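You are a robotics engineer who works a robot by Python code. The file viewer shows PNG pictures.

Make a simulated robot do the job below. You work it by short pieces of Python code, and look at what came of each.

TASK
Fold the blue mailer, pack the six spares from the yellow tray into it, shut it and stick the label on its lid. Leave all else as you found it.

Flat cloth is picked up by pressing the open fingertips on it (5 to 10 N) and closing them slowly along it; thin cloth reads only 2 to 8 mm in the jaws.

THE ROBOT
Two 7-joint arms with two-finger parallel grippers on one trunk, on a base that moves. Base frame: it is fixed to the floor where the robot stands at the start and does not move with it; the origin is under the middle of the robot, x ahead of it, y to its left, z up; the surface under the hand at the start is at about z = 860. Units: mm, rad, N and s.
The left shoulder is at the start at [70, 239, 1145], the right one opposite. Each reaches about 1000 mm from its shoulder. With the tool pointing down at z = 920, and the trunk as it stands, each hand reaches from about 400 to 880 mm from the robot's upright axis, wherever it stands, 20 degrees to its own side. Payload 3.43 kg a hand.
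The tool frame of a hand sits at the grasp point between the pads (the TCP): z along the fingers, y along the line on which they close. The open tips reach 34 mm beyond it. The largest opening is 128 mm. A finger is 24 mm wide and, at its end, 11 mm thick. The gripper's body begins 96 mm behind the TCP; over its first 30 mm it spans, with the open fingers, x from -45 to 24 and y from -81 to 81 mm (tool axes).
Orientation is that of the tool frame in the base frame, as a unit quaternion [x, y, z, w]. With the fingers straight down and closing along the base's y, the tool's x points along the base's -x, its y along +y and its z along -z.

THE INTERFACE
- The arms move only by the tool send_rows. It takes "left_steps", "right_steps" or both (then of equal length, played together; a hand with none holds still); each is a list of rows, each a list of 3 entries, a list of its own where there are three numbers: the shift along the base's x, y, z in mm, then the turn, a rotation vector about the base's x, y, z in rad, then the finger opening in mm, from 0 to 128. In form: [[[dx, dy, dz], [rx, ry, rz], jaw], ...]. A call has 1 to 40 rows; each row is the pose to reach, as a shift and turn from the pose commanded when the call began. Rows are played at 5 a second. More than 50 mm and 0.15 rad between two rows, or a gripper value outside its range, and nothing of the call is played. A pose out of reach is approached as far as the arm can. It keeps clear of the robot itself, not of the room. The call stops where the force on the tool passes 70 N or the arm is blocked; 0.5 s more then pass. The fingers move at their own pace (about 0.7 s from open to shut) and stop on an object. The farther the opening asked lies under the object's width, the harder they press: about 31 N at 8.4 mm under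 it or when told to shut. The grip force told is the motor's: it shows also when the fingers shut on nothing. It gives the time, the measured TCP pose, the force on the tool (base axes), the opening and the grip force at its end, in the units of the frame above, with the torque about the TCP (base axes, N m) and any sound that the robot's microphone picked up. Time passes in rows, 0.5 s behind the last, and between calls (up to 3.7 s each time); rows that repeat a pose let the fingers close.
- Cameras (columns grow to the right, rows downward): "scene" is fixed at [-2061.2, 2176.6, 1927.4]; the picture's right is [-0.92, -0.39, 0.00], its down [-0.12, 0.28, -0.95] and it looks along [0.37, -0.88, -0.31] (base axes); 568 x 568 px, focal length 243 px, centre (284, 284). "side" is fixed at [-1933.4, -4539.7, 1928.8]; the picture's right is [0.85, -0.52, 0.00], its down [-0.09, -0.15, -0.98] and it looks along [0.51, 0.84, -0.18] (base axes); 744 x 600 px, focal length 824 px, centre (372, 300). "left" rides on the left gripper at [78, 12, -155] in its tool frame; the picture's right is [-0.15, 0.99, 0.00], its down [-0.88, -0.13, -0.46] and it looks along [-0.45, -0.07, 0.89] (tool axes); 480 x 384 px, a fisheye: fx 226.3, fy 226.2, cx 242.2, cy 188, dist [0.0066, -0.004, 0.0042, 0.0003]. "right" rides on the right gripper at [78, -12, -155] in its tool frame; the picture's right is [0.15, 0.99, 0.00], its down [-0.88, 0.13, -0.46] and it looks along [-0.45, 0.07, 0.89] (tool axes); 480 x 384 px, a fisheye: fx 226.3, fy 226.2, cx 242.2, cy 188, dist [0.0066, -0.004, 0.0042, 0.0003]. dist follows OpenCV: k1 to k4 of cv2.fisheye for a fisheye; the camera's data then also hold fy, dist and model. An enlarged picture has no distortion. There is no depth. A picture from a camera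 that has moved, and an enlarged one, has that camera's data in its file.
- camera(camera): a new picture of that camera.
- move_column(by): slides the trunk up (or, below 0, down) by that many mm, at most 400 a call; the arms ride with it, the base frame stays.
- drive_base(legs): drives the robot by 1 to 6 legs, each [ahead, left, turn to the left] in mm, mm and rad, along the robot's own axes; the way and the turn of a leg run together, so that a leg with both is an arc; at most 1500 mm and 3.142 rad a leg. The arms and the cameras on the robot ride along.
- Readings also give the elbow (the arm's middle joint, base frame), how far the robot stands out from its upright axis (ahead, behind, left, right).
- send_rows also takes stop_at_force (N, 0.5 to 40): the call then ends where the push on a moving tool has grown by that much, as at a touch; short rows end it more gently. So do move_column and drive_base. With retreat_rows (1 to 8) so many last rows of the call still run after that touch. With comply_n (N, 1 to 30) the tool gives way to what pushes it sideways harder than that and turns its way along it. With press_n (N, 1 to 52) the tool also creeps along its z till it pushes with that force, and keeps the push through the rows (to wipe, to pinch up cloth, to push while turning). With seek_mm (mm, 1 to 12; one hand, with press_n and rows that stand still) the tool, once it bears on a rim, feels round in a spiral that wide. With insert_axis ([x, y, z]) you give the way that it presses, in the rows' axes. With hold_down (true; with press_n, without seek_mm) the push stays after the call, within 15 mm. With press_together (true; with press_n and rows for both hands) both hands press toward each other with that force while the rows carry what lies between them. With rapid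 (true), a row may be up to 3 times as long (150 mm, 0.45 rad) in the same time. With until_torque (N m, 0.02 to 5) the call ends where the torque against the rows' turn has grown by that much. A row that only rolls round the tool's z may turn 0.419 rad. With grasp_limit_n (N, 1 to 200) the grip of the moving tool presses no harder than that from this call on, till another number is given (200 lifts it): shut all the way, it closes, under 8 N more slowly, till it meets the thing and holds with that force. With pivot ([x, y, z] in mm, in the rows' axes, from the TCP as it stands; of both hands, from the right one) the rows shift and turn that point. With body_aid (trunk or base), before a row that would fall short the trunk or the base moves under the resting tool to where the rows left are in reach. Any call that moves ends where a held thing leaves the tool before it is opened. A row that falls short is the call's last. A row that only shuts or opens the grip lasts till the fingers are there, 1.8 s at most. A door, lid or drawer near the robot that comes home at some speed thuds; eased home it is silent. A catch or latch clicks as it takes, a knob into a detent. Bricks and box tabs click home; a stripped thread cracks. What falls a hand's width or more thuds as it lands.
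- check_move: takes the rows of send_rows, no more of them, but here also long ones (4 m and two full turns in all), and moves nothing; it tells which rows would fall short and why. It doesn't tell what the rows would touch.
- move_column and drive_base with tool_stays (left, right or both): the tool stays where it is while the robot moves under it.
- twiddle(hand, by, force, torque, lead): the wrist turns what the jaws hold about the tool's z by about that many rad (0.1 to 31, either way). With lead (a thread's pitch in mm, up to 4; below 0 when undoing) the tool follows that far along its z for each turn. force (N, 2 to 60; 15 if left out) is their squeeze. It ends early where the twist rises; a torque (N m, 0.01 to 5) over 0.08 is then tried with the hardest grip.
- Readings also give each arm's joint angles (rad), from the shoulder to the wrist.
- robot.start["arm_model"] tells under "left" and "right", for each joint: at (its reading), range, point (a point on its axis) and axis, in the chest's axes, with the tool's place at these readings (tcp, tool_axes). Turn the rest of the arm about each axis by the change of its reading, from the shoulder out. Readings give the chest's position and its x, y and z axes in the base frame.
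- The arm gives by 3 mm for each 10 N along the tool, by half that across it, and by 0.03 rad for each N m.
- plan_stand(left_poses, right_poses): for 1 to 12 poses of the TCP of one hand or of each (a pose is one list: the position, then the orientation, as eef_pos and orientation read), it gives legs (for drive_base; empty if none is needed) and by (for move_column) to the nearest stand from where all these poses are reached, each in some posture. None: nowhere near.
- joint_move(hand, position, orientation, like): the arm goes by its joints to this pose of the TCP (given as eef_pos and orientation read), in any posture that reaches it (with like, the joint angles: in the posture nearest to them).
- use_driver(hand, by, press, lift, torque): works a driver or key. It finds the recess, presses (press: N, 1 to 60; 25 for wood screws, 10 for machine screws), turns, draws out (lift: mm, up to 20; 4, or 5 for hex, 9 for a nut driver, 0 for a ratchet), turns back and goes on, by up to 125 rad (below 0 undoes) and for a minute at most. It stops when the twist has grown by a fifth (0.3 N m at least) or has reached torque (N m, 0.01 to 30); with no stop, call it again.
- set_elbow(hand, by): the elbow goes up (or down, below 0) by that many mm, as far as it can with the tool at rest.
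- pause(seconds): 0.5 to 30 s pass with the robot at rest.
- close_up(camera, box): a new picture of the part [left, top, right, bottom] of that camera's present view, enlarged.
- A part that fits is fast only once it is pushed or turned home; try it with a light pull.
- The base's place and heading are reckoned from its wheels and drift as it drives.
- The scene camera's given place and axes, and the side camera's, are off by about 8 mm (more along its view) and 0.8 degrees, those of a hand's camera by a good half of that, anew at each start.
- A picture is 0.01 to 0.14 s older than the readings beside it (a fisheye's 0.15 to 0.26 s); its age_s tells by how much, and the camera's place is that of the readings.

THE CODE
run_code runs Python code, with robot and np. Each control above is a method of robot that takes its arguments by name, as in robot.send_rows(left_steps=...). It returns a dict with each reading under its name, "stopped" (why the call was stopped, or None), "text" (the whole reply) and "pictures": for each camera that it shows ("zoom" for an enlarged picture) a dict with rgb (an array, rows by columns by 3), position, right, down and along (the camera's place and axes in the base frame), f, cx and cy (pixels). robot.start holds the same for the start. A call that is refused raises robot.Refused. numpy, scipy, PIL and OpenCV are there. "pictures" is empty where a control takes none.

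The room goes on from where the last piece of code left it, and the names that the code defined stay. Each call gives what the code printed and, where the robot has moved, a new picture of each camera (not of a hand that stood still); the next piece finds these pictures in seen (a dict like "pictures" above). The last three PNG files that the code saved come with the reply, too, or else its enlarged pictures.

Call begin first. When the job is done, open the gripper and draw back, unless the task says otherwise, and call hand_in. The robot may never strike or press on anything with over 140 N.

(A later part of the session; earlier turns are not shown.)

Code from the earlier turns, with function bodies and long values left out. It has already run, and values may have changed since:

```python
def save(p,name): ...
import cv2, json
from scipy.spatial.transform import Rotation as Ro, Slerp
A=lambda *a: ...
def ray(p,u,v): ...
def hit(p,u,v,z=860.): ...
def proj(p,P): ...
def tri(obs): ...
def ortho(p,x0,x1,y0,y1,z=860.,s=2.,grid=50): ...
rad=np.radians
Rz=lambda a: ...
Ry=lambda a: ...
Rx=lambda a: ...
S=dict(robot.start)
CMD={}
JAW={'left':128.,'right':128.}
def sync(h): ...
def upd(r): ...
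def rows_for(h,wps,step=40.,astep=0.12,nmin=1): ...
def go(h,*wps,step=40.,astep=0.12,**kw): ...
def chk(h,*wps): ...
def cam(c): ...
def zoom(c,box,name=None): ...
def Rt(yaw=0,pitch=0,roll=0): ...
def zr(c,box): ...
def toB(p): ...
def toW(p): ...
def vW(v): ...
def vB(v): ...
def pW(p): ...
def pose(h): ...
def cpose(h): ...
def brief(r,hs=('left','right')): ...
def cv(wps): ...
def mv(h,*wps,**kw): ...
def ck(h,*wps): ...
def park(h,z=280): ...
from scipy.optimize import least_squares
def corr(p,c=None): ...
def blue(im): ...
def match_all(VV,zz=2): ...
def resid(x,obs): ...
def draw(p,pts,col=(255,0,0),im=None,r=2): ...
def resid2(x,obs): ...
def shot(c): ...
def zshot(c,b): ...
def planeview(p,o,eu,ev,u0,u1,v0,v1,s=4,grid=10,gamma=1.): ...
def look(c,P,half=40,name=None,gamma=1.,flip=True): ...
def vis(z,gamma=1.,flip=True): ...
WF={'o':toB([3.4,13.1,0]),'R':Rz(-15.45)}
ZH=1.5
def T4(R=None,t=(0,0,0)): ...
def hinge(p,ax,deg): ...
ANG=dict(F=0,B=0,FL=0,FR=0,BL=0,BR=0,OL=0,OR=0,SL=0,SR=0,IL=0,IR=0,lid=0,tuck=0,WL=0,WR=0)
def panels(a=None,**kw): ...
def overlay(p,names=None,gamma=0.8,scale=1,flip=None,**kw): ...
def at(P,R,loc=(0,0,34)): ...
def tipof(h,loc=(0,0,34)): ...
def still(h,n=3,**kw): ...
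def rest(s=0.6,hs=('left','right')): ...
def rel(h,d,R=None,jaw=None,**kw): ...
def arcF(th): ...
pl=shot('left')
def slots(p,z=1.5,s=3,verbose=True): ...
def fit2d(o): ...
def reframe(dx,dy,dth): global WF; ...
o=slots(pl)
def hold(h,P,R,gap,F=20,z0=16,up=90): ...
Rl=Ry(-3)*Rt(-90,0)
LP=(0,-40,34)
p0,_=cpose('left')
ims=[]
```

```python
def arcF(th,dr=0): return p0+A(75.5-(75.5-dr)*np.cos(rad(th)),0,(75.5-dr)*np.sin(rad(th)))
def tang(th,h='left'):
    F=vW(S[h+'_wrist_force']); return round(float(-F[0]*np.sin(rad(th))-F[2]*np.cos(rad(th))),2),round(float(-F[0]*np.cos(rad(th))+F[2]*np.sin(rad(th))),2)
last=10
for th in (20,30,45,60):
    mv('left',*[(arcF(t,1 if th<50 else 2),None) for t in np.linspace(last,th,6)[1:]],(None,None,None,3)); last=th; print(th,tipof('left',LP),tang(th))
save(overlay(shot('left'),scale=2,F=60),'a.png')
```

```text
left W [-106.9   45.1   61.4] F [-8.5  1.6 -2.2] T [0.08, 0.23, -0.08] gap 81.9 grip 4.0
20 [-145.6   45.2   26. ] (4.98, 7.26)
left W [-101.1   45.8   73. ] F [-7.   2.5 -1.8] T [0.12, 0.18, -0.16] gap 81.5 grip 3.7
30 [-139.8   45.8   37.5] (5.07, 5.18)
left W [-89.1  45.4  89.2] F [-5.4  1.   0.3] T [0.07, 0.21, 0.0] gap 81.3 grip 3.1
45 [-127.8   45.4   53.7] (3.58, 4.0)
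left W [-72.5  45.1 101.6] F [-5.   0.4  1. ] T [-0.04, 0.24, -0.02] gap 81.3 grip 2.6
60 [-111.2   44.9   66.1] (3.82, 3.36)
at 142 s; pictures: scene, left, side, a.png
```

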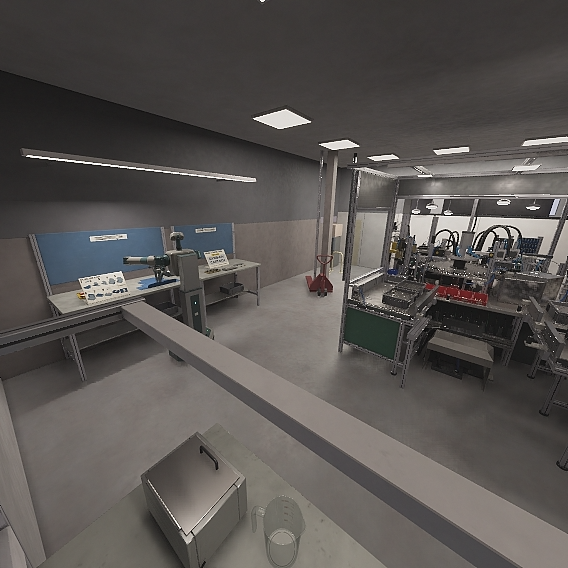

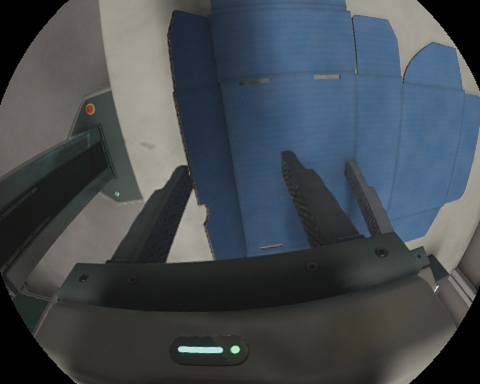

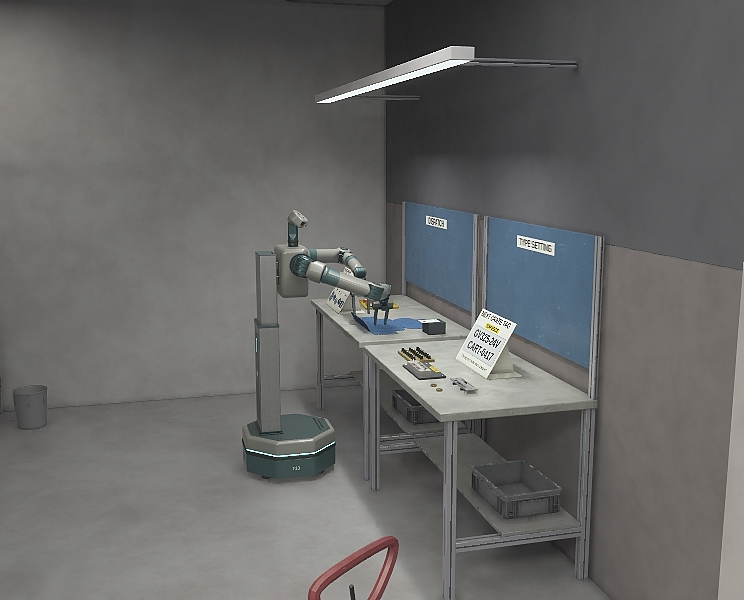

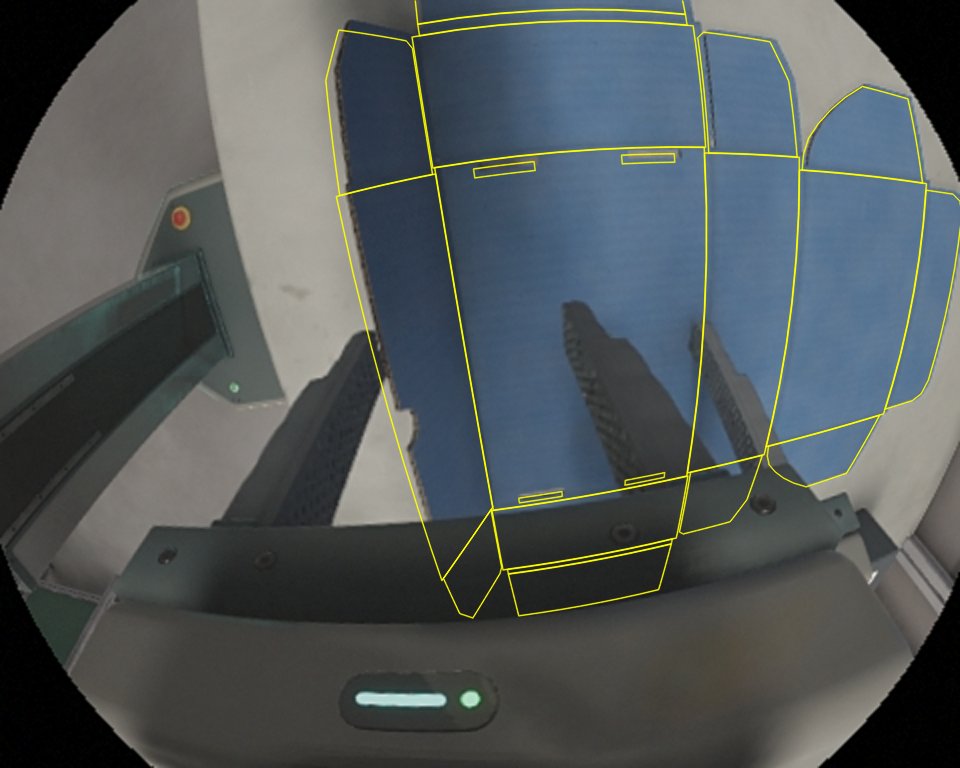

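```python
mv('left',(arcF(60,2)+A(-25,0,-15),None),(arcF(60,2)+A(-45,0,-15),None),step=5)
mv('left',([-90,110,150],Rl))
pl=shot('left'); o=slots(pl); print(o,fit2d(o))
z=look('left',[-110,150,30],50)
save(np.hstack([overlay(z,['F','FL','OL','base','slotL0'],F=f,flip=False) for f in (40,50)]),'a.png')
```

```text
left W [-114.1   44.4   87.1] F [0.  0.  0.4] T [0.01, -0.02, -0.01] gap 80.3 grip 0.1
left W [-94.9 111.  151.6] F [ 0.2 -0.   0.6] T [-0.01, -0.0, 0.0] gap 80.3 grip 0.1
[[-41.5 115.5 -38.1 118.4]
 [ 41.5 115.5  46.  118. ]] (3.429124846393069, 2.726250160320987, -0.2582119111692833)
at 146 s; pictures: scene, left, side, a.png
```

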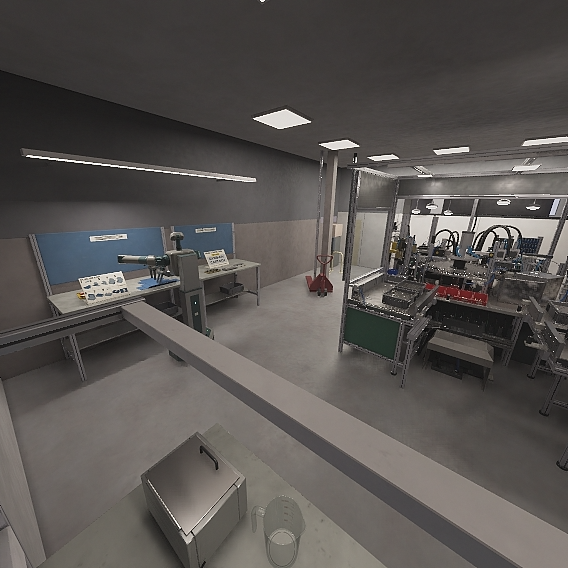

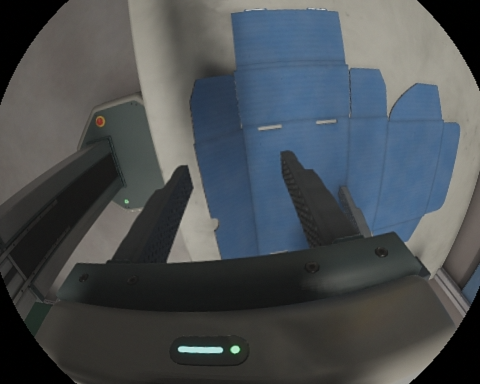

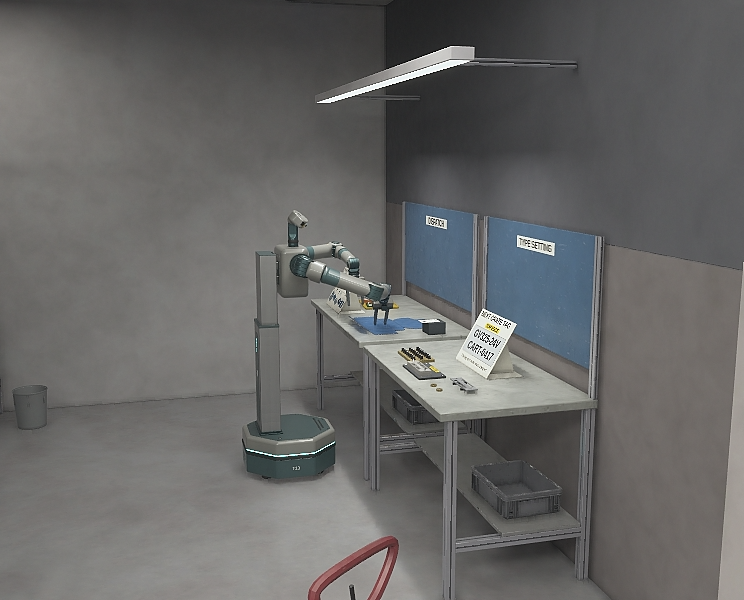

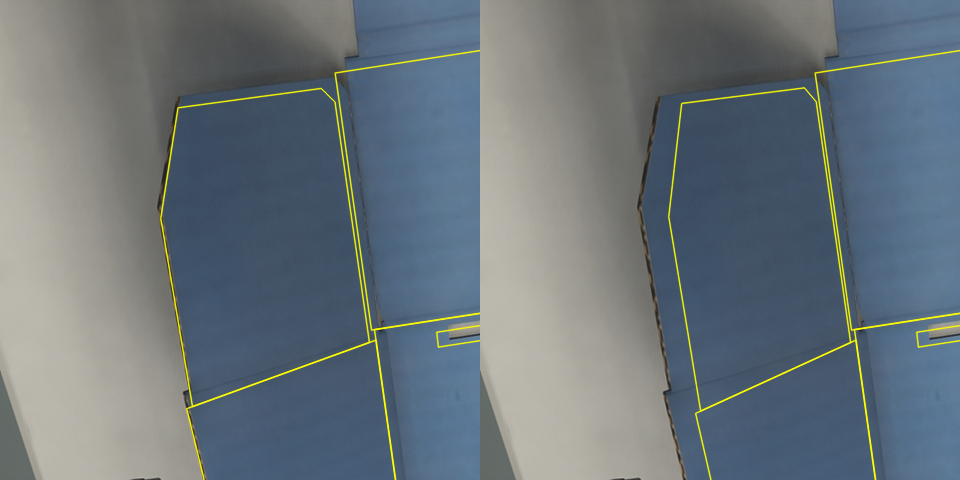

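```python
reframe(3.4,2.7,-0.2)
def pushpt(th,r=64,t=2.,drop=10):
    # (distance outward from hinge, height) of a vertical pad's lower edge that holds a 75.5 wall at th
    a=rad(th)
    if th<=90: return 75.5*np.cos(a)+t*np.sin(a), ZH+(75.5*np.sin(a)-(75.5-r))
    return r*np.cos(a)+t*np.sin(a), ZH+r*np.sin(a)-t*np.cos(a)
Rv=Rt(-90,0); LP=(0,-20,34)
def fw(th,y=75): 
    d,z=pushpt(th); return (at([-78.5-d,y,z],Rv,LP),Rv)
mv('left',(at([-155,75,90],Rv,LP),Rv,40),(at([-152,75,32],Rv,LP),Rv))
mv('left',*[fw(t) for t in range(35,91,5)],(None,None,None,3)); print(tang(90),tipof('left',LP))
mv('left',*[fw(t) for t in (95,100,104,108,112)],(None,None,None,3)); print(tang(112),tipof('left',LP))
z0=look('left',[-70,150,40],55)
mv('left',*[fw(t) for t in (105,95,85,75,65)])
mv('left',([-100,110,170],Rv,80))
z=look('left',[-80,150,40],55)
save(np.hstack([overlay(z0,['F','FL','OL','base','slotL0'],F=112,flip=False),overlay(z,['F','FL','OL','base','slotL0'],F=85,flip=False)]),'a.png')
```

```text
frame [ 720.9 -146.6  860. ] -15.65
left W [-133.5   76.4   67.6] F [-0.6  0.  -0.4] T [0.0, -0.04, 0.0] gap 40.4 grip 0.0
left W [-61.7  75.2 101.6] F [-3.4 -0.4  2.3] T [-0.03, 0.08, -0.01] gap 41.0 grip 1.9
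(3.41, 2.3) [-81.8  75.   67.6]
left W [-39.7  73.1  97.2] F [-2.5  0.8  3.8] T [0.09, 0.16, -0.07] gap 40.6 grip 1.7
(3.74, 2.59) [-59.7  72.9  63.2]
left W [-92.8  73.8  91.4] F [-0.4 -0.2 -0.5] T [0.0, -0.01, 0.0] gap 40.3 grip 0.1
left W [-103.   109.3  170. ] F [0.6 0.2 0.2] T [0.02, -0.03, 0.01] gap 80.4 grip 0.2
at 156 s; pictures: scene, left, side, a.png
```

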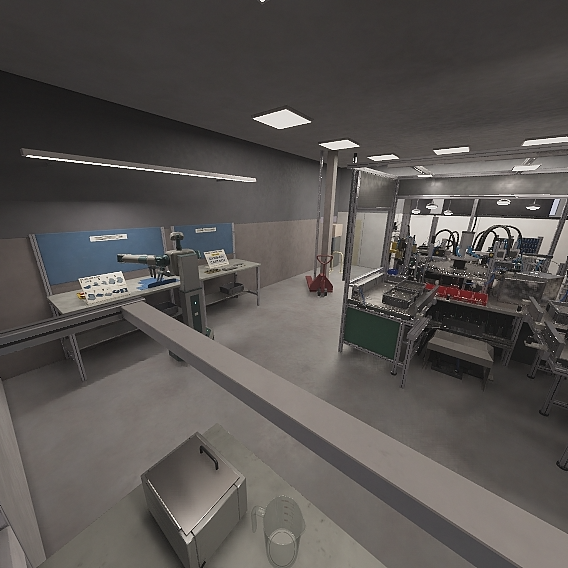

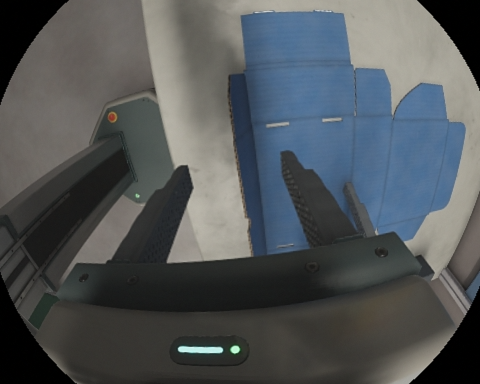

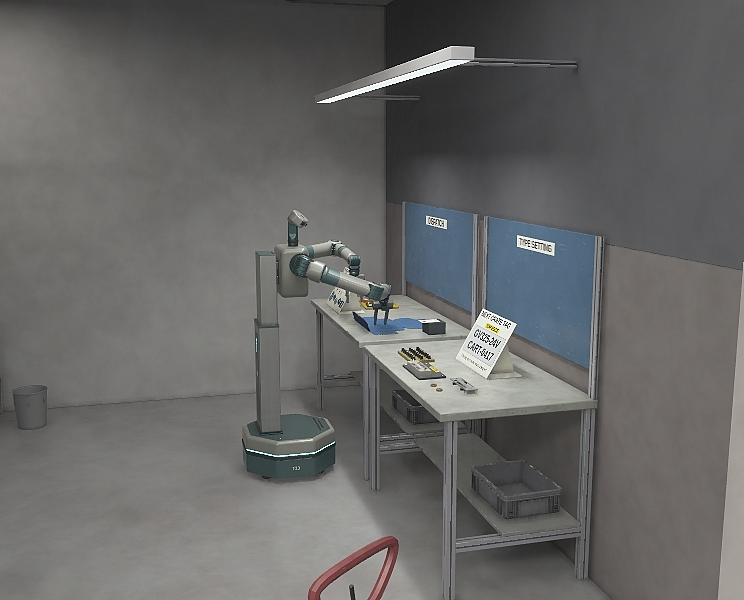

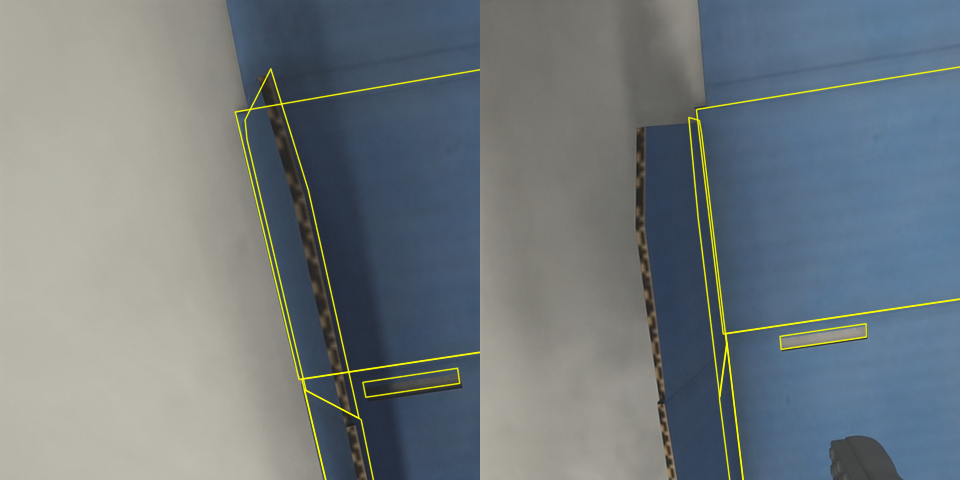

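```python
def solve(picks,free,verbose=True,**init):
    a0=dict(ANG); a0.update(dict(dx=0,dy=0,dth=0)); a0.update(init)
    def f(x):
        a=dict(a0); a.update(dict(zip(free,x))); P=panels(a); R=Rz(a['dth'])
        return np.concatenate([(proj(p,R.apply(P[n][k])+A(a['dx'],a['dy'],0))[0]-(u,v)) for p,u,v,n,k in picks])
    s_=least_squares(f,[a0[k]+0.01 for k in free]); out={k:round(float(v),1) for k,v in zip(free,s_.x)}
    if verbose: print(out,'res',s_.fun)
    return out
solve([(z,181,402,'F',2)],['F'],F=70); solve([(z0,351,426,'F',2)],['F'],F=110)
mv('left',(at([-125,75,110],Rv,LP),Rv,40),(at([-122,75,58],Rv,LP),Rv))
mv('left',*[fw(t) for t in range(65,131,5)],fw(133),(None,None,None,3)); print(tang(133),tipof('left',LP))
z0=look('left',[-50,150,40],55)
mv('left',*[fw(t) for t in (125,115,105,95,85,75,65)])
mv('left',([-100,110,170],Rv,80))
z=look('left',[-80,150,40],55)
save(np.hstack([overlay(z0,['F','FL','OL','base','slotL0'],F=130,flip=False),overlay(z,['F','FL','OL','base','slotL0'],F=90,flip=False)]),'a.png')
```

```text
{'F': 71.1} res [0.  0.9]
{'F': 109.9} res [-1.  -4.7]
left W [-104.3   75.6   92. ] F [-0.1  0.8  0.4] T [-0.02, -0.01, 0.03] gap 40.4 grip 0.1
left W [-19.1  73.7  84.7] F [-3.4 -0.2  2.6] T [0.01, 0.16, 0.01] gap 40.9 grip 2.2
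(4.24, -0.39) [-39.1  73.7  50.7]
left W [-92.7  73.5  93. ] F [0.3 0.3 0.5] T [0.0, 0.03, 0.02] gap 40.3 grip 0.1
left W [-101.9  109.2  172.4] F [-0.6  0.3  0.9] T [-0.02, 0.0, 0.03] gap 80.7 grip 0.1
at 164 s; pictures: scene, side, a.png
```

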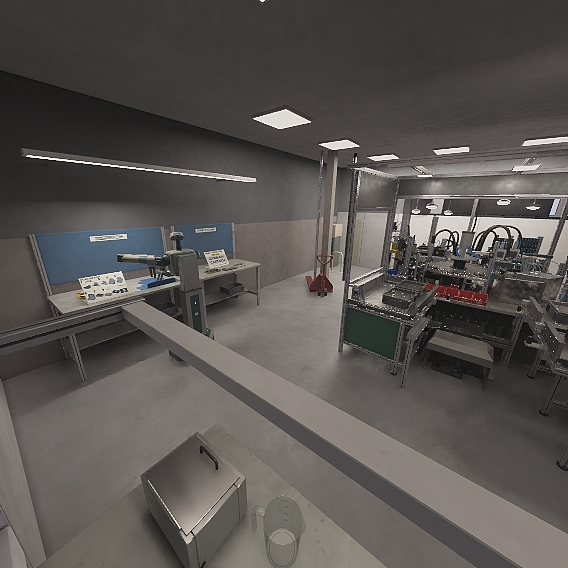

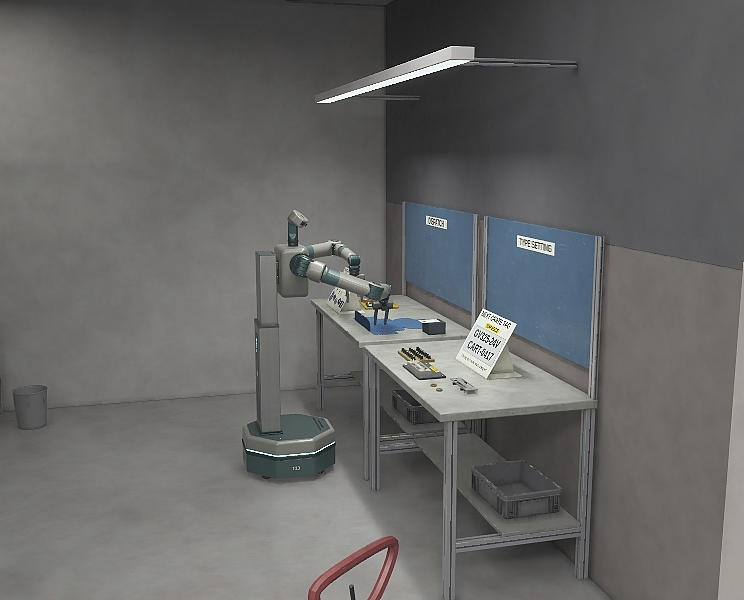

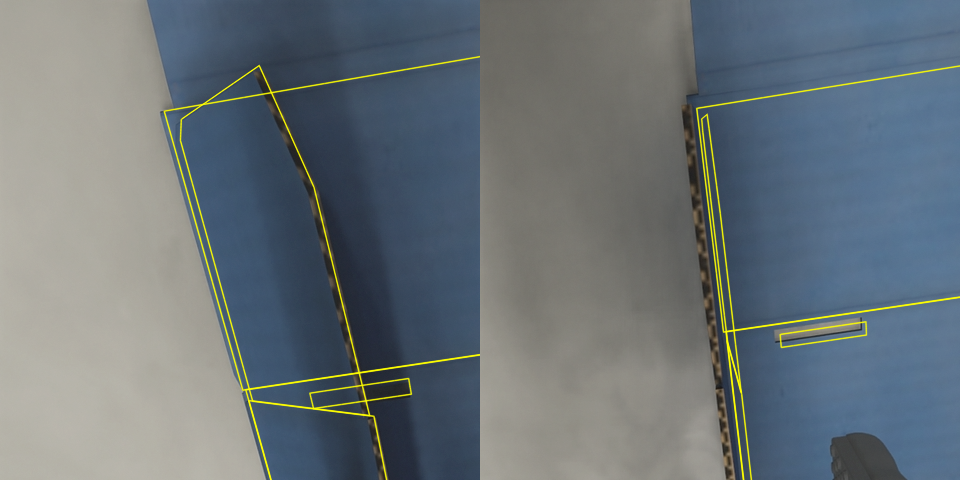

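```python
ANG['F']=86
rel('right',[0,-30,100]); mv('right',([-60,-200,230],Rt(-90,0)))
mv('left',([-200,200,200],Rt(-90,0),128))
pl=shot('left'); ps=zshot('side',[230,320,430,500]); save(ps,'a.png'); 
z=zshot('left',[80,40,280,240]); save(z,'b.png'); zl=z
pc=zshot('scene',[60,290,230,390]); save(pc,'c.png')
print(toW(S['chest position']))
```

```text
right W [ 35.1 -38.8 128. ] F [ 0.8 -0.5  0.3] T [-0.01, -0.03, 0.0] gap 55.1 grip 0.0
right W [ -60.8 -199.5  214.9] F [-1.2 -1.  -0.6] T [0.0, 0.02, 0.01] gap 55.1 grip 0.0
left W [-191.3  192.4  197.8] F [ 0.2 -0.3 -0.2] T [0.05, 0.0, 0.0] gap 127.9 grip 0.1
  >> left hand out of reach, approached as far as the arm can: row 4 (row 4: joint 4 at its end (1 is at the shoulder); short by 12.0 mm and 0.0 rad)
[-571.3  -53.2  435.3]
at 169 s; pictures: scene, right, left, side, a.png, b.png, c.png
```

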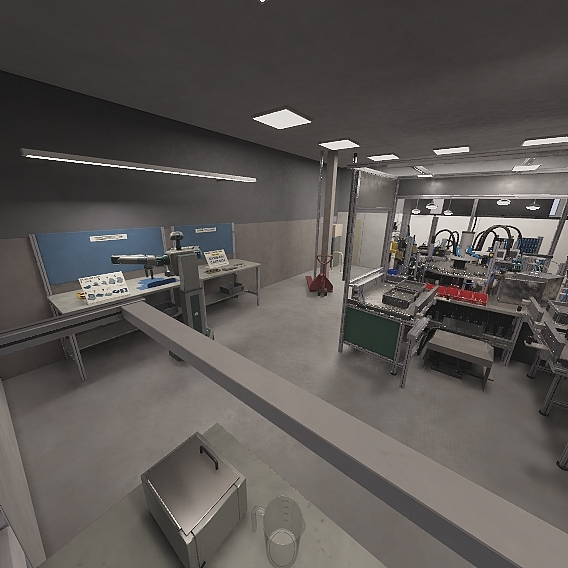

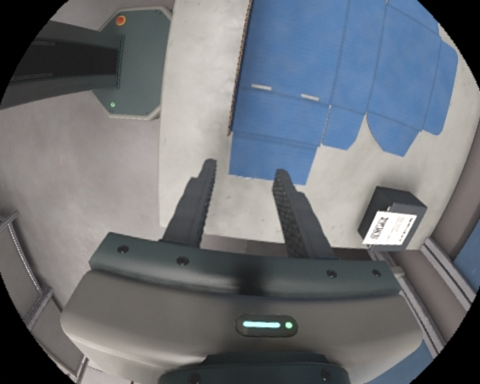

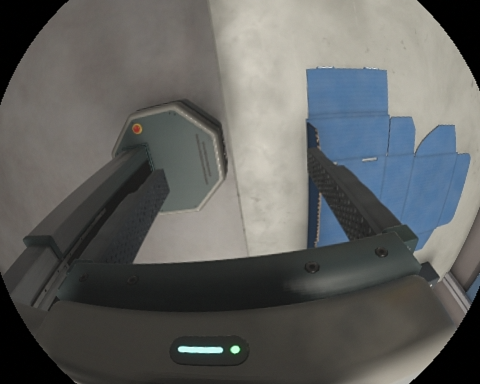

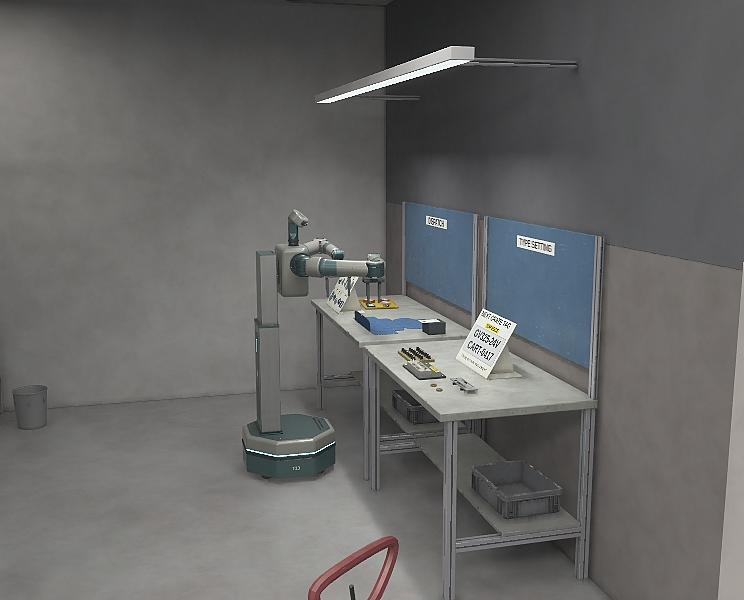

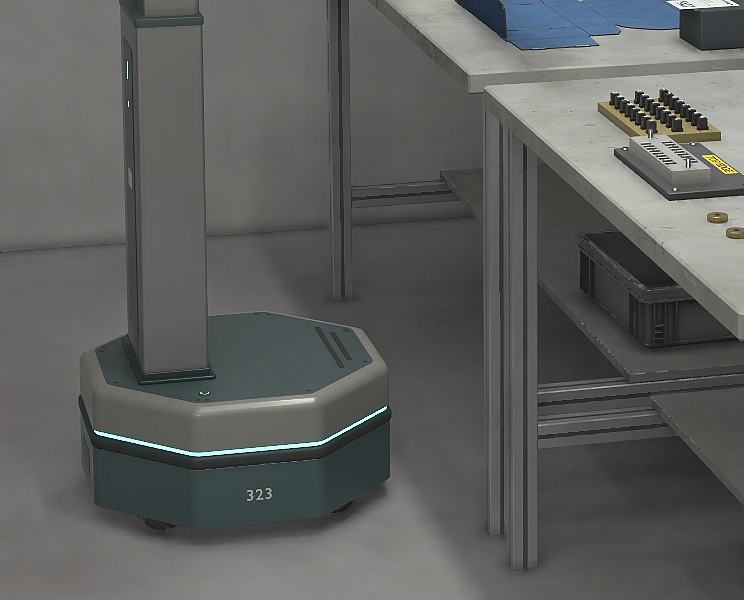

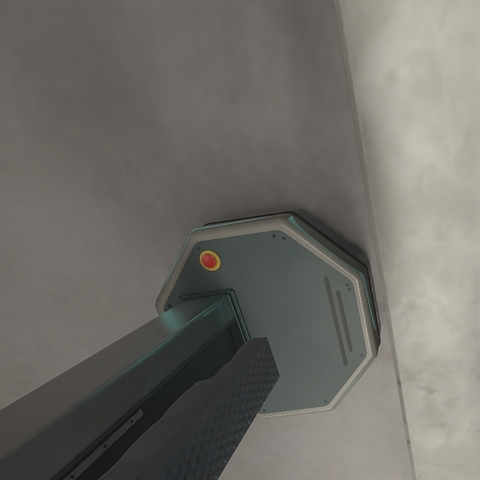

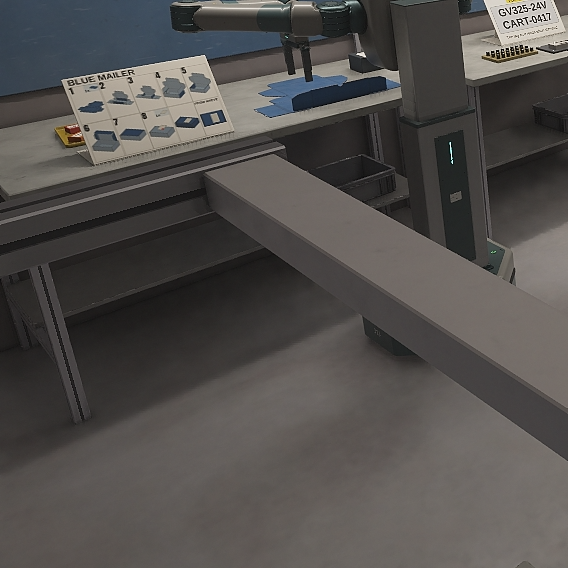

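```python
def settle(h,r,end,kw):
    m=A(r[h+'_eef_pos']); Rm=Ro.from_quat(r[h+'_orientation']); e=np.linalg.norm(m-end[0]); f=np.linalg.norm(r[h+'_wrist_force'])
    if r['stopped'] or 'press_n' in kw or 'comply_n' in kw or e>15 or (e>4.5 and f<2): sync(h)
    elif f<1.6 and not kw.get('_raw'):
        CMD[h]=(end[0]+0.35*(m-end[0]),Ro.from_rotvec(0.35*(Rm*end[1].inv()).as_rotvec())*end[1])
    else: CMD[h]=end
def go(h,*wps,step=40.,astep=0.12,quiet=False,**kw):
    rows,end,j=rows_for(h,wps,step,astep)
    r=upd(robot.send_rows(**{h+'_steps':rows},**kw))
    JAW[h]=j; settle(h,r,end,kw)
    if not quiet or r['stopped'] or 'short' in r['text'] or 'sound' in r['text']: brief(r,(h,))
    return r
def drive(*legs,**kw):
    r=upd(robot.drive_base(legs=[list(map(float,l)) for l in legs],**kw)); sync('left'); sync('right'); print('chest',toW(S['chest position']),S['robot x, y, heading'],r['stopped']); return r
def column(by):
    r=upd(robot.move_column(by=by)); sync('left'); sync('right'); print('chest',toW(S['chest position']),r['stopped'])
sync('right')
mv('left',([-100,150,230],Rt(0,0),128))
drive([130,50,0])
mv('left',([60,30,230],Rt(0,0)),quiet=True); pl=shot('left'); o=slots(pl); print(o,fit2d(o))
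mv('left',([200,200,230],Rt(0,0)),quiet=True)
mv('right',([40,-30,230],Rt(0,0),128),quiet=True); pr=shot('right'); o2=slots(pr); print(o2,fit2d(o2))
```

```text
left W [-93.9 143.2 228.7] F [ 0.5 -0.1 -0.2] T [-0.02, 0.03, 0.0] gap 127.9 grip 0.0
chest [-442.7   -3.4  432.1] [288.1, -31.5, -0.288] None
[[ -41.5 -115.5  -44.8 -113.1]
 [ -41.5  115.5  -45.   116.5]
 [  41.5 -115.5   39.3 -113.2]
 [  41.5  115.5   39.3  116.5]] (-2.808546888887573, 1.6957828693441925, 0.013842417437687249)
[[ -41.5 -115.5  -43.6 -116.6]
 [ -41.5  115.5  -45.2  113.4]
 [  41.5 -115.5   40.9 -116.1]
 [  41.5  115.5   38.7  114.2]] (-2.316686750938903, -1.287239343985025, 0.4799541711749073)
at 183 s; pictures: scene, right, left, side
```

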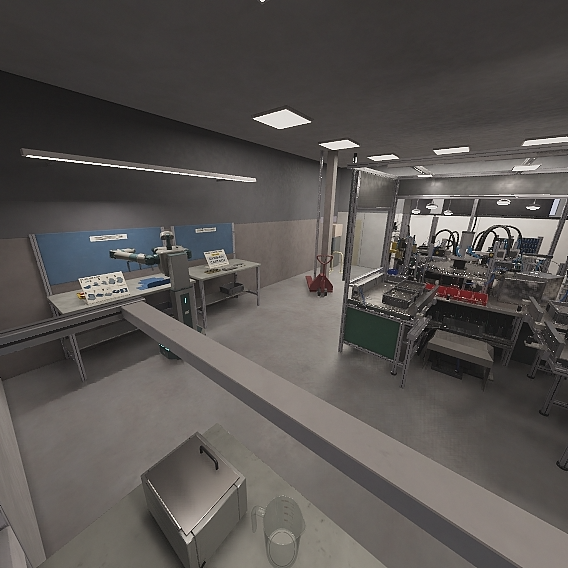

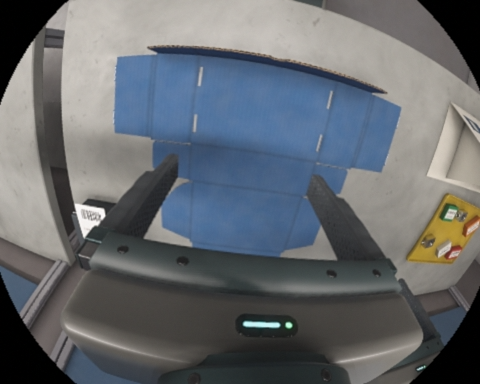

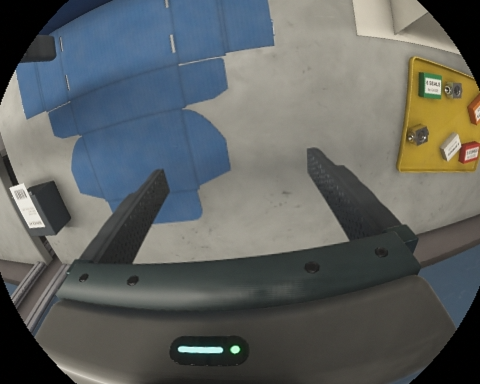

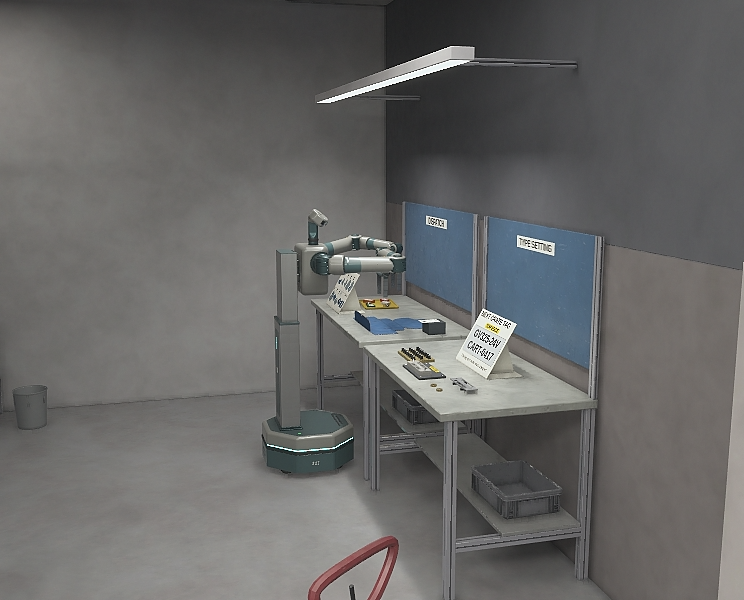

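```python
reframe(-2.5,0.3,0.2)
Rl=Rx(-3)*Rt(0,0); LP=(0,40,34)
mv('left',(at([327,114,100],Rl,LP),Rl,80)); print(S['left_joint angles'],toW(S['left_elbow']))
hold('right',[5,10],Rt(-90,-22),100,F=35,up=130)
mv('left',(at([327,114,12],Rl,LP),Rl))
mv('left',(at([327,114,-5],Rl,LP),Rl),step=1.5,stop_at_force=2); print(tipof('left',LP),tipof('left',(0,-40,34)))
rel('left',[0,0,0.3],_raw=1) if False else None
z=look('left',[327,105,0],30,'a.png',0.7)
```

```text
frame [ 718.5 -145.7  860. ] -15.45
left W [323.1  75.3 134.2] F [-0.4  0.2 -0.9] T [0.03, -0.01, 0.01] gap 80.6 grip 0.0
[1.538, 0.223, -1.691, 0.97, 1.655, -1.414, 0.754] [ 54.7 293.9 415.7]
right W [ 6.9 -1.3 48. ] F [ 0.1 -0.7  0.3] T [-0.04, -0.02, 0.01] gap 99.8 grip 0.1
right W [ 4.6 -2.3 39.4] F [-0.2  0.7 -0.2] T [0.02, -0.0, -0.01] gap 99.8 grip 0.0
STOPPED stopped in row 8 (right hand): the force on the tool changed by as much as was asked; the commanded pose now lies on the row's line, as far along as the tool got
right W [ 5.4 -0.4 37.7] F [ -2.9 -12.1  30.9] T [-0.44, -0.02, -0.16] gap 99.9 grip 0.2
left W [326.5  71.2  47.5] F [ 0.5  0.  -0.1] T [0.01, 0.03, -0.01] gap 80.6 grip 0.1
left W [326.4  78.5  37.3] F [-0.5 -0.   1.2] T [0.0, 0.02, 0.02] gap 80.0 grip 0.0
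STOPPED stopped in row 11 (left hand): the force on the tool changed by as much as was asked; the commanded pose now lies on the row's line, as far along as the tool got
[326.6 116.7   1.3] [326.6  36.8   5.4]
at 198 s; pictures: scene, right, left, side, a.png
```

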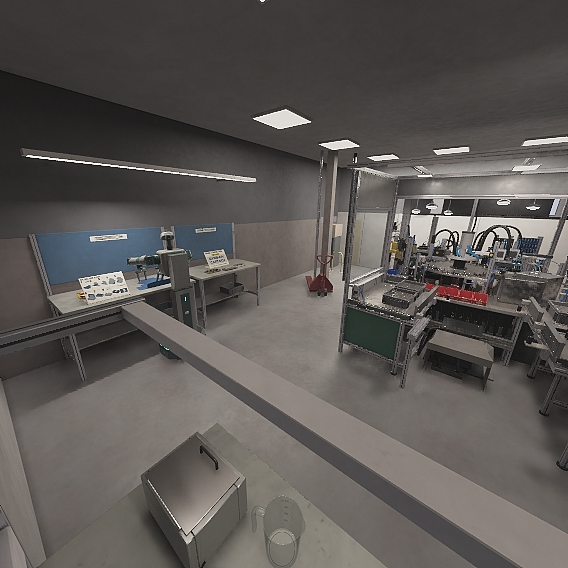

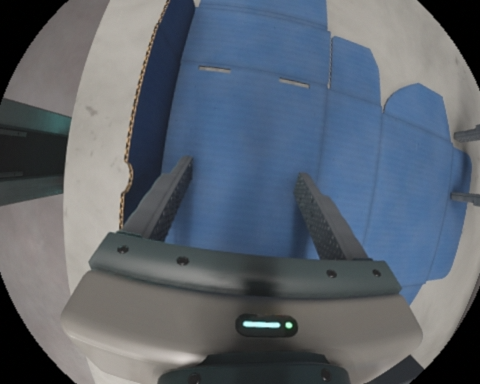

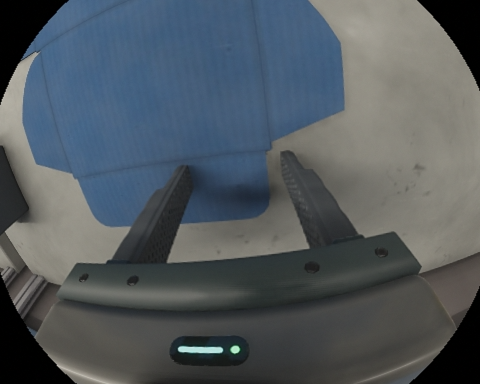

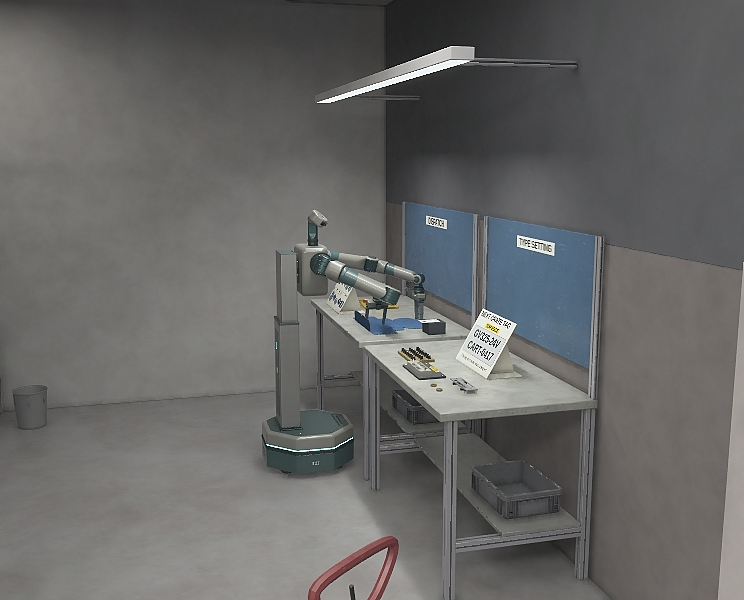

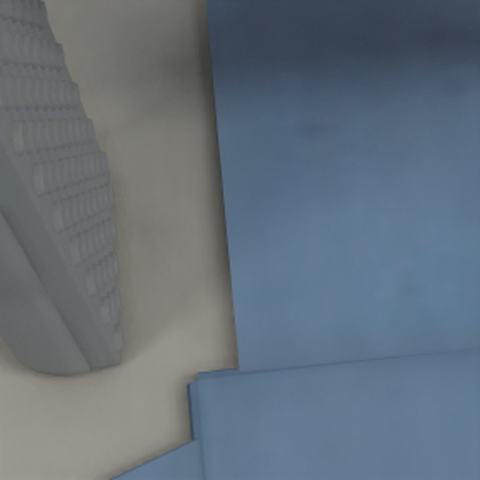

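```python
rel('left',[4,0,0.3])
rel('left',[0,-20,0],step=1.5,stop_at_force=4); print(tipof('left',LP))
def frc(h): return vW(S[h+'_wrist_force'])
for i in range(5):
    still('left',3,quiet=True)
    if frc('left')[1]>4: break
    rel('left',[0,-1.5,0],quiet=True)
brief(S,['left'])
pB0,RB0=cpose('left'); HB=A(78.5,0,ZH)
def arcB(th,dy=0): return (HB+Ry(-th).apply(pB0-HB)+A(0,dy,0),Ry(-th)*RB0)
ims=[]
for a,b in ((0,2),(2,5)):
    mv('left',*[arcB(t) for t in np.linspace(a,b,5)[1:]],(None,None,None,2)); ims.append(vis(look('left',tipof('left',LP),40),0.7))
save(np.hstack(ims),'a.png')
```

```text
left W [329.8  79.7  37.4] F [ 0.2 -0.5  0.4] T [0.02, -0.04, 0.03] gap 80.4 grip 0.0
left W [330.1  64.9  35.6] F [0.3 2.5 0.7] T [0.11, -0.01, -0.03] gap 80.9 grip 0.7
STOPPED stopped in row 12 (left hand): the force on the tool changed by as much as was asked; the commanded pose now lies on the row's line, as far along as the tool got
[330.3 103.1  -0.4]
left W [331.7  64.8  36.5] F [-0.1  4.8  0.8] T [0.23, 0.02, -0.06] gap 81.2 grip 2.9
left W [328.9  63.7  44.8] F [ 0.   4.4 -1.2] T [0.13, 0.02, 0.0] gap 81.1 grip 2.0
left W [326.5  64.3  57.4] F [ 0.2  3.2 -0.2] T [0.08, -0.02, -0.05] gap 80.7 grip 1.7
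at 207 s; pictures: scene, left, side, a.png
```

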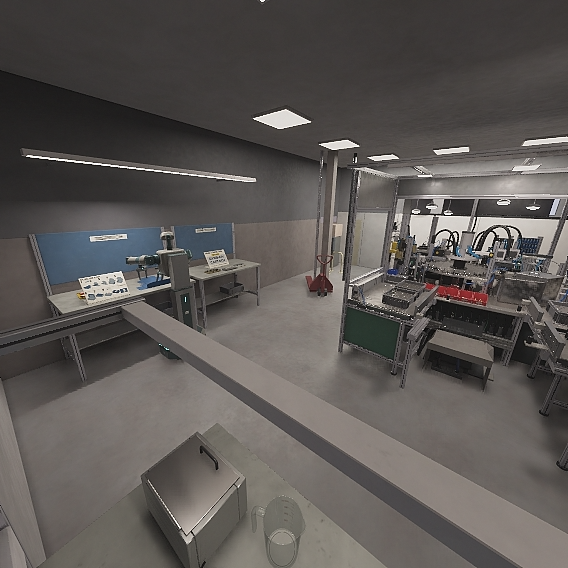

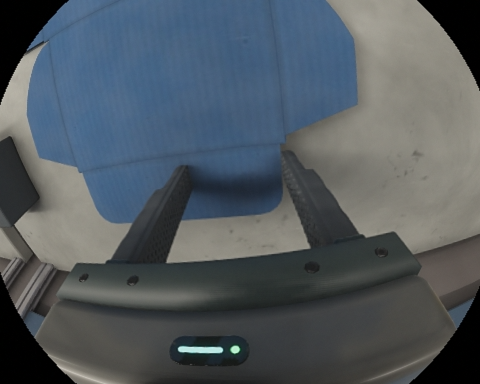

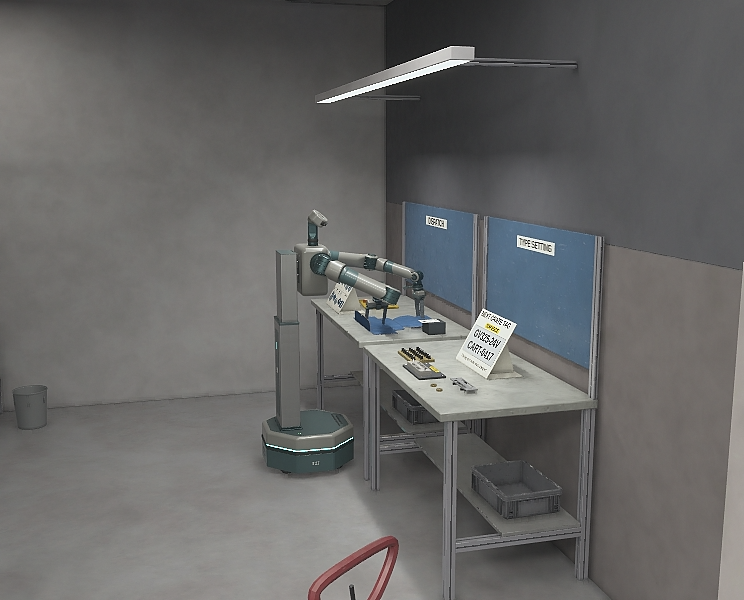

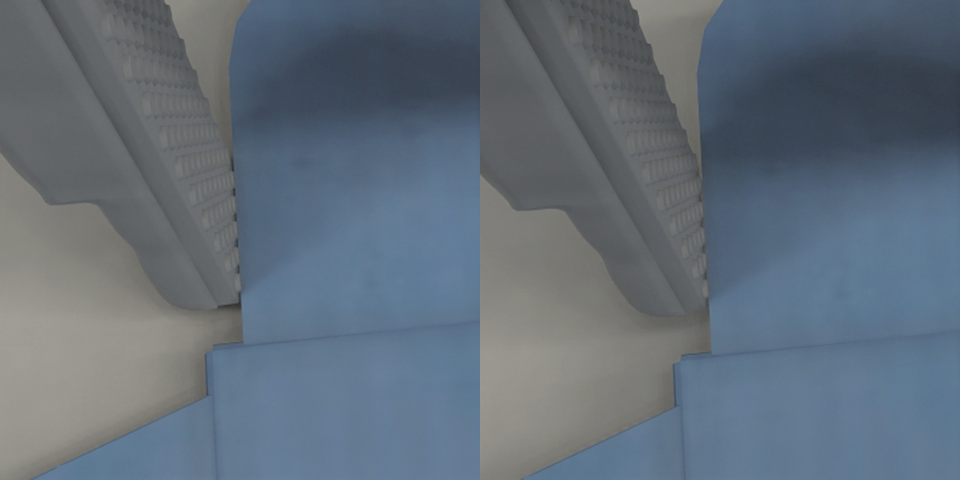

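```python
tB0=pB0+RB0.apply(LP)
def arcB(th,dy=0):
    ex=min(4,max(0,(th-5)*0.4)); R=Ry(-th-ex)*RB0
    v=tB0-HB; v=v-A(ex*0.3,0,0)
    return (at(HB+Ry(-th).apply(v)+A(0,dy,0),R,LP),R)
dy=0;last=5
for th in (9,14,20,27,34,42):
    dy+=float(np.clip((frc('left')[1]-5)*0.8,-2,1))
    mv('left',*[arcB(t,dy) for t in np.linspace(last,th,6)[1:]],(None,None,None,2)); last=th
    if frc('left')[1]<1.2: break
print(th,dy,toW(S['left_elbow']))
z=look('left',tipof('left',LP),40); save(vis(z,0.7),'a.png'); save(overlay(shot('right'),scale=1.6,B=th),'b.png')
```

```text
left W [320.4  64.5  74.1] F [2.5 5.3 0. ] T [0.16, -0.08, -0.09] gap 81.4 grip 3.0
left W [310.7  61.8  95.5] F [ 0.4 -0.5 -0.2] T [0.01, -0.02, 0.04] gap 80.3 grip 0.1
14 -1.1938544084389031 [ 43.3 340.2 399.1]
at 210 s; pictures: scene, left, side, a.png, b.png
```

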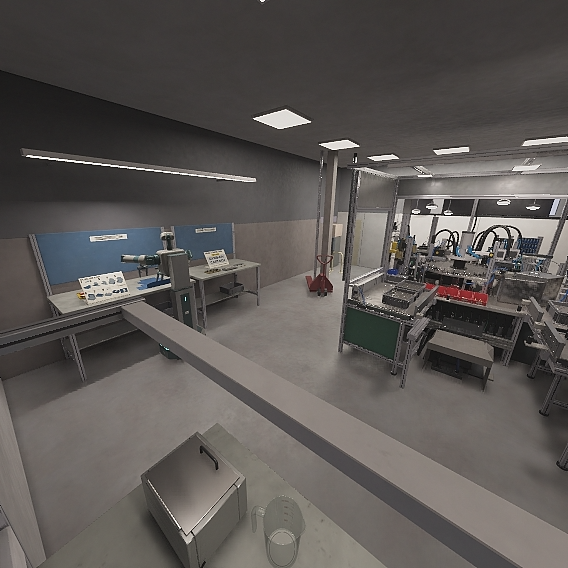

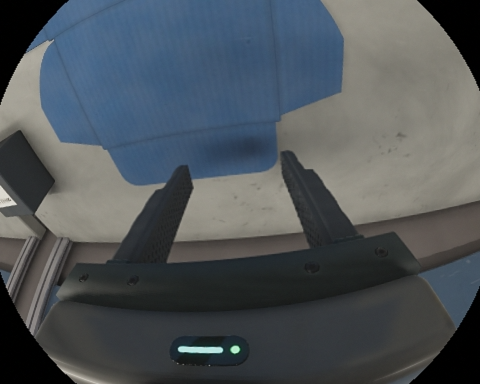

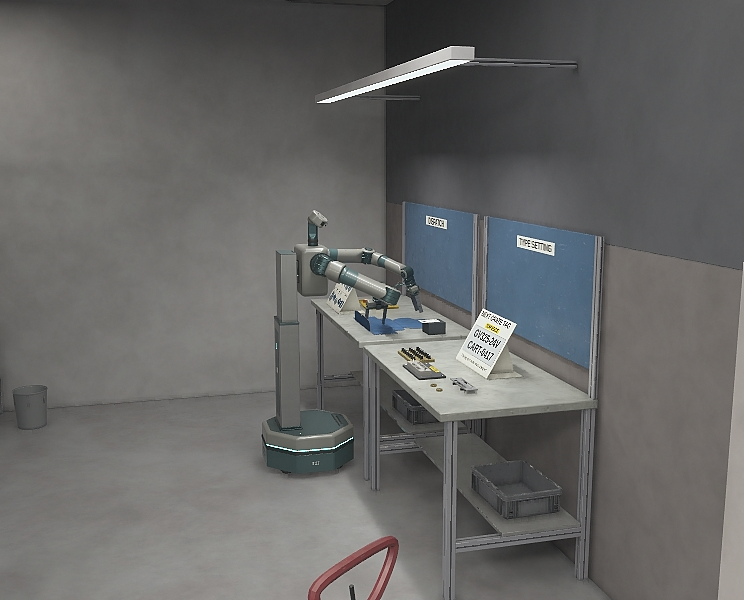

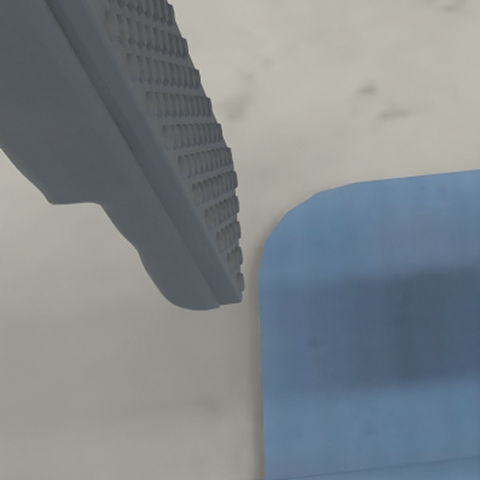

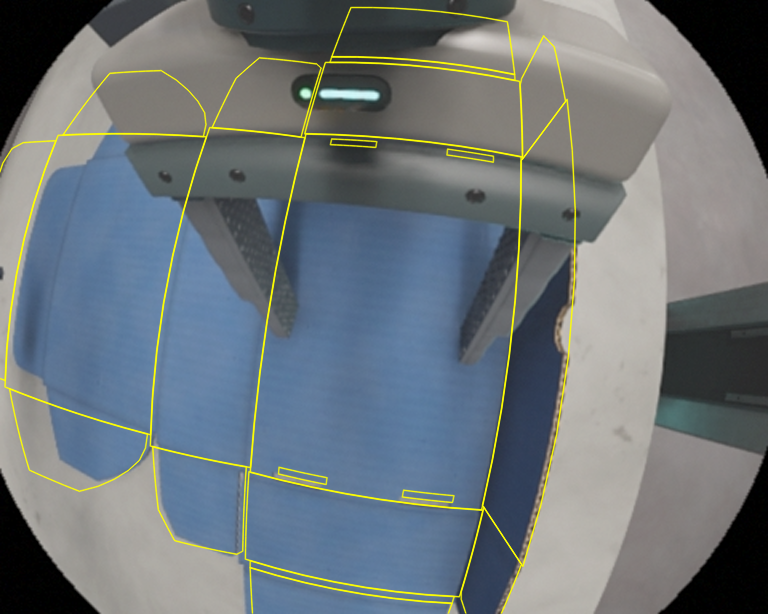

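```python
rel('right',[0,-30,120],quiet=True); still('right',1,quiet=True)
Rl=Ry(3)*Rt(-90,0); LP=(0,40,34)
mv('left',([300,90,150],Rt(-90,0),80),quiet=True)
hold('right',[220,-45],Rt(-90,-25),60,F=28,up=130)
mv('left',(at([390,30,60],Rl,LP),Rl),quiet=True)
z=look('left',[340,60,0],70); save(overlay(z,flip=False),'a.png')
mv('left',(at([390,30,10],Rl,LP),Rl)); print(S['left_joint angles'])
mv('left',(at([390,30,-5],Rl,LP),Rl),step=1.5,stop_at_force=2); print(tipof('left',LP),tipof('left',(0,-40,34)))
rel('left',[0,0,0.3],quiet=True)
rel('left',[-18,0,0],step=1.5,stop_at_force=5); print(tipof('left',LP))
def load(h,d,F,n=5,st=1.5):
    d=A(d)
    for i in range(n):
        still(h,3,quiet=True)
        if -frc(h)@d>F: break
        rel(h,d*st,quiet=True)
    brief(S,[h])
load('left',[-1,0,0],6)
```

```text
right W [215.5 -59.4  43.1] F [ 0.2  0.7 -0.5] T [-0.01, -0.0, -0.02] gap 60.0 grip 0.0
right W [219.4 -58.5  39.2] F [ 0.6 -0.6  0.8] T [0.0, 0.0, -0.01] gap 60.0 grip 0.2
STOPPED stopped in row 7 (right hand): the force on the tool changed by as much as was asked; the commanded pose now lies on the row's line, as far along as the tool got
right W [220.8 -58.4  37.8] F [ -2.8 -10.1  26.1] T [-0.29, 0.24, 0.12] gap 60.0 grip 0.0
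left W [350.4  28.7  95.6] F [ 0.6 -0.8  0.8] T [0.0, -0.01, 0.01] gap 80.3 grip 0.1
  >> left hand out of reach, approached as far as the arm can: row 1 (row 1: the arm is stretched; short by 25.0 mm and 0.0 rad)
[1.421, -0.138, -1.545, 0.267, 1.508, -1.485, -1.148]
Traceback (most recent call last):
  File "code33", line 9, in <module>
    mv('left',(at([390,30,-5],Rl,LP),Rl),step=1.5,stop_at_force=2); print(tipof('left',LP),tipof('left',(0,-40,34)))
    ~~^^^^^^^^^^^^^^^^^^^^^^^^^^^^^^^^^^^^^^^^^^^^^^^^^^^^^^^^^^^^
  File "code9", line 27, in mv
    def mv(h,*wps,**kw): return go(h,*cv(wps),**kw)
                                ~~^^^^^^^^^^^^^^^^^
  File "code29", line 10, in go
    r=upd(robot.send_rows(**{h+'_steps':rows},**kw))
          ~~~~~~~~~~~~~~~^^^^^^^^^^^^^^^^^^^^^^^^^^
Refused: the rows must be a list of 1 to 40 entries
at 226 s; pictures: scene, right, left, side, a.png
```

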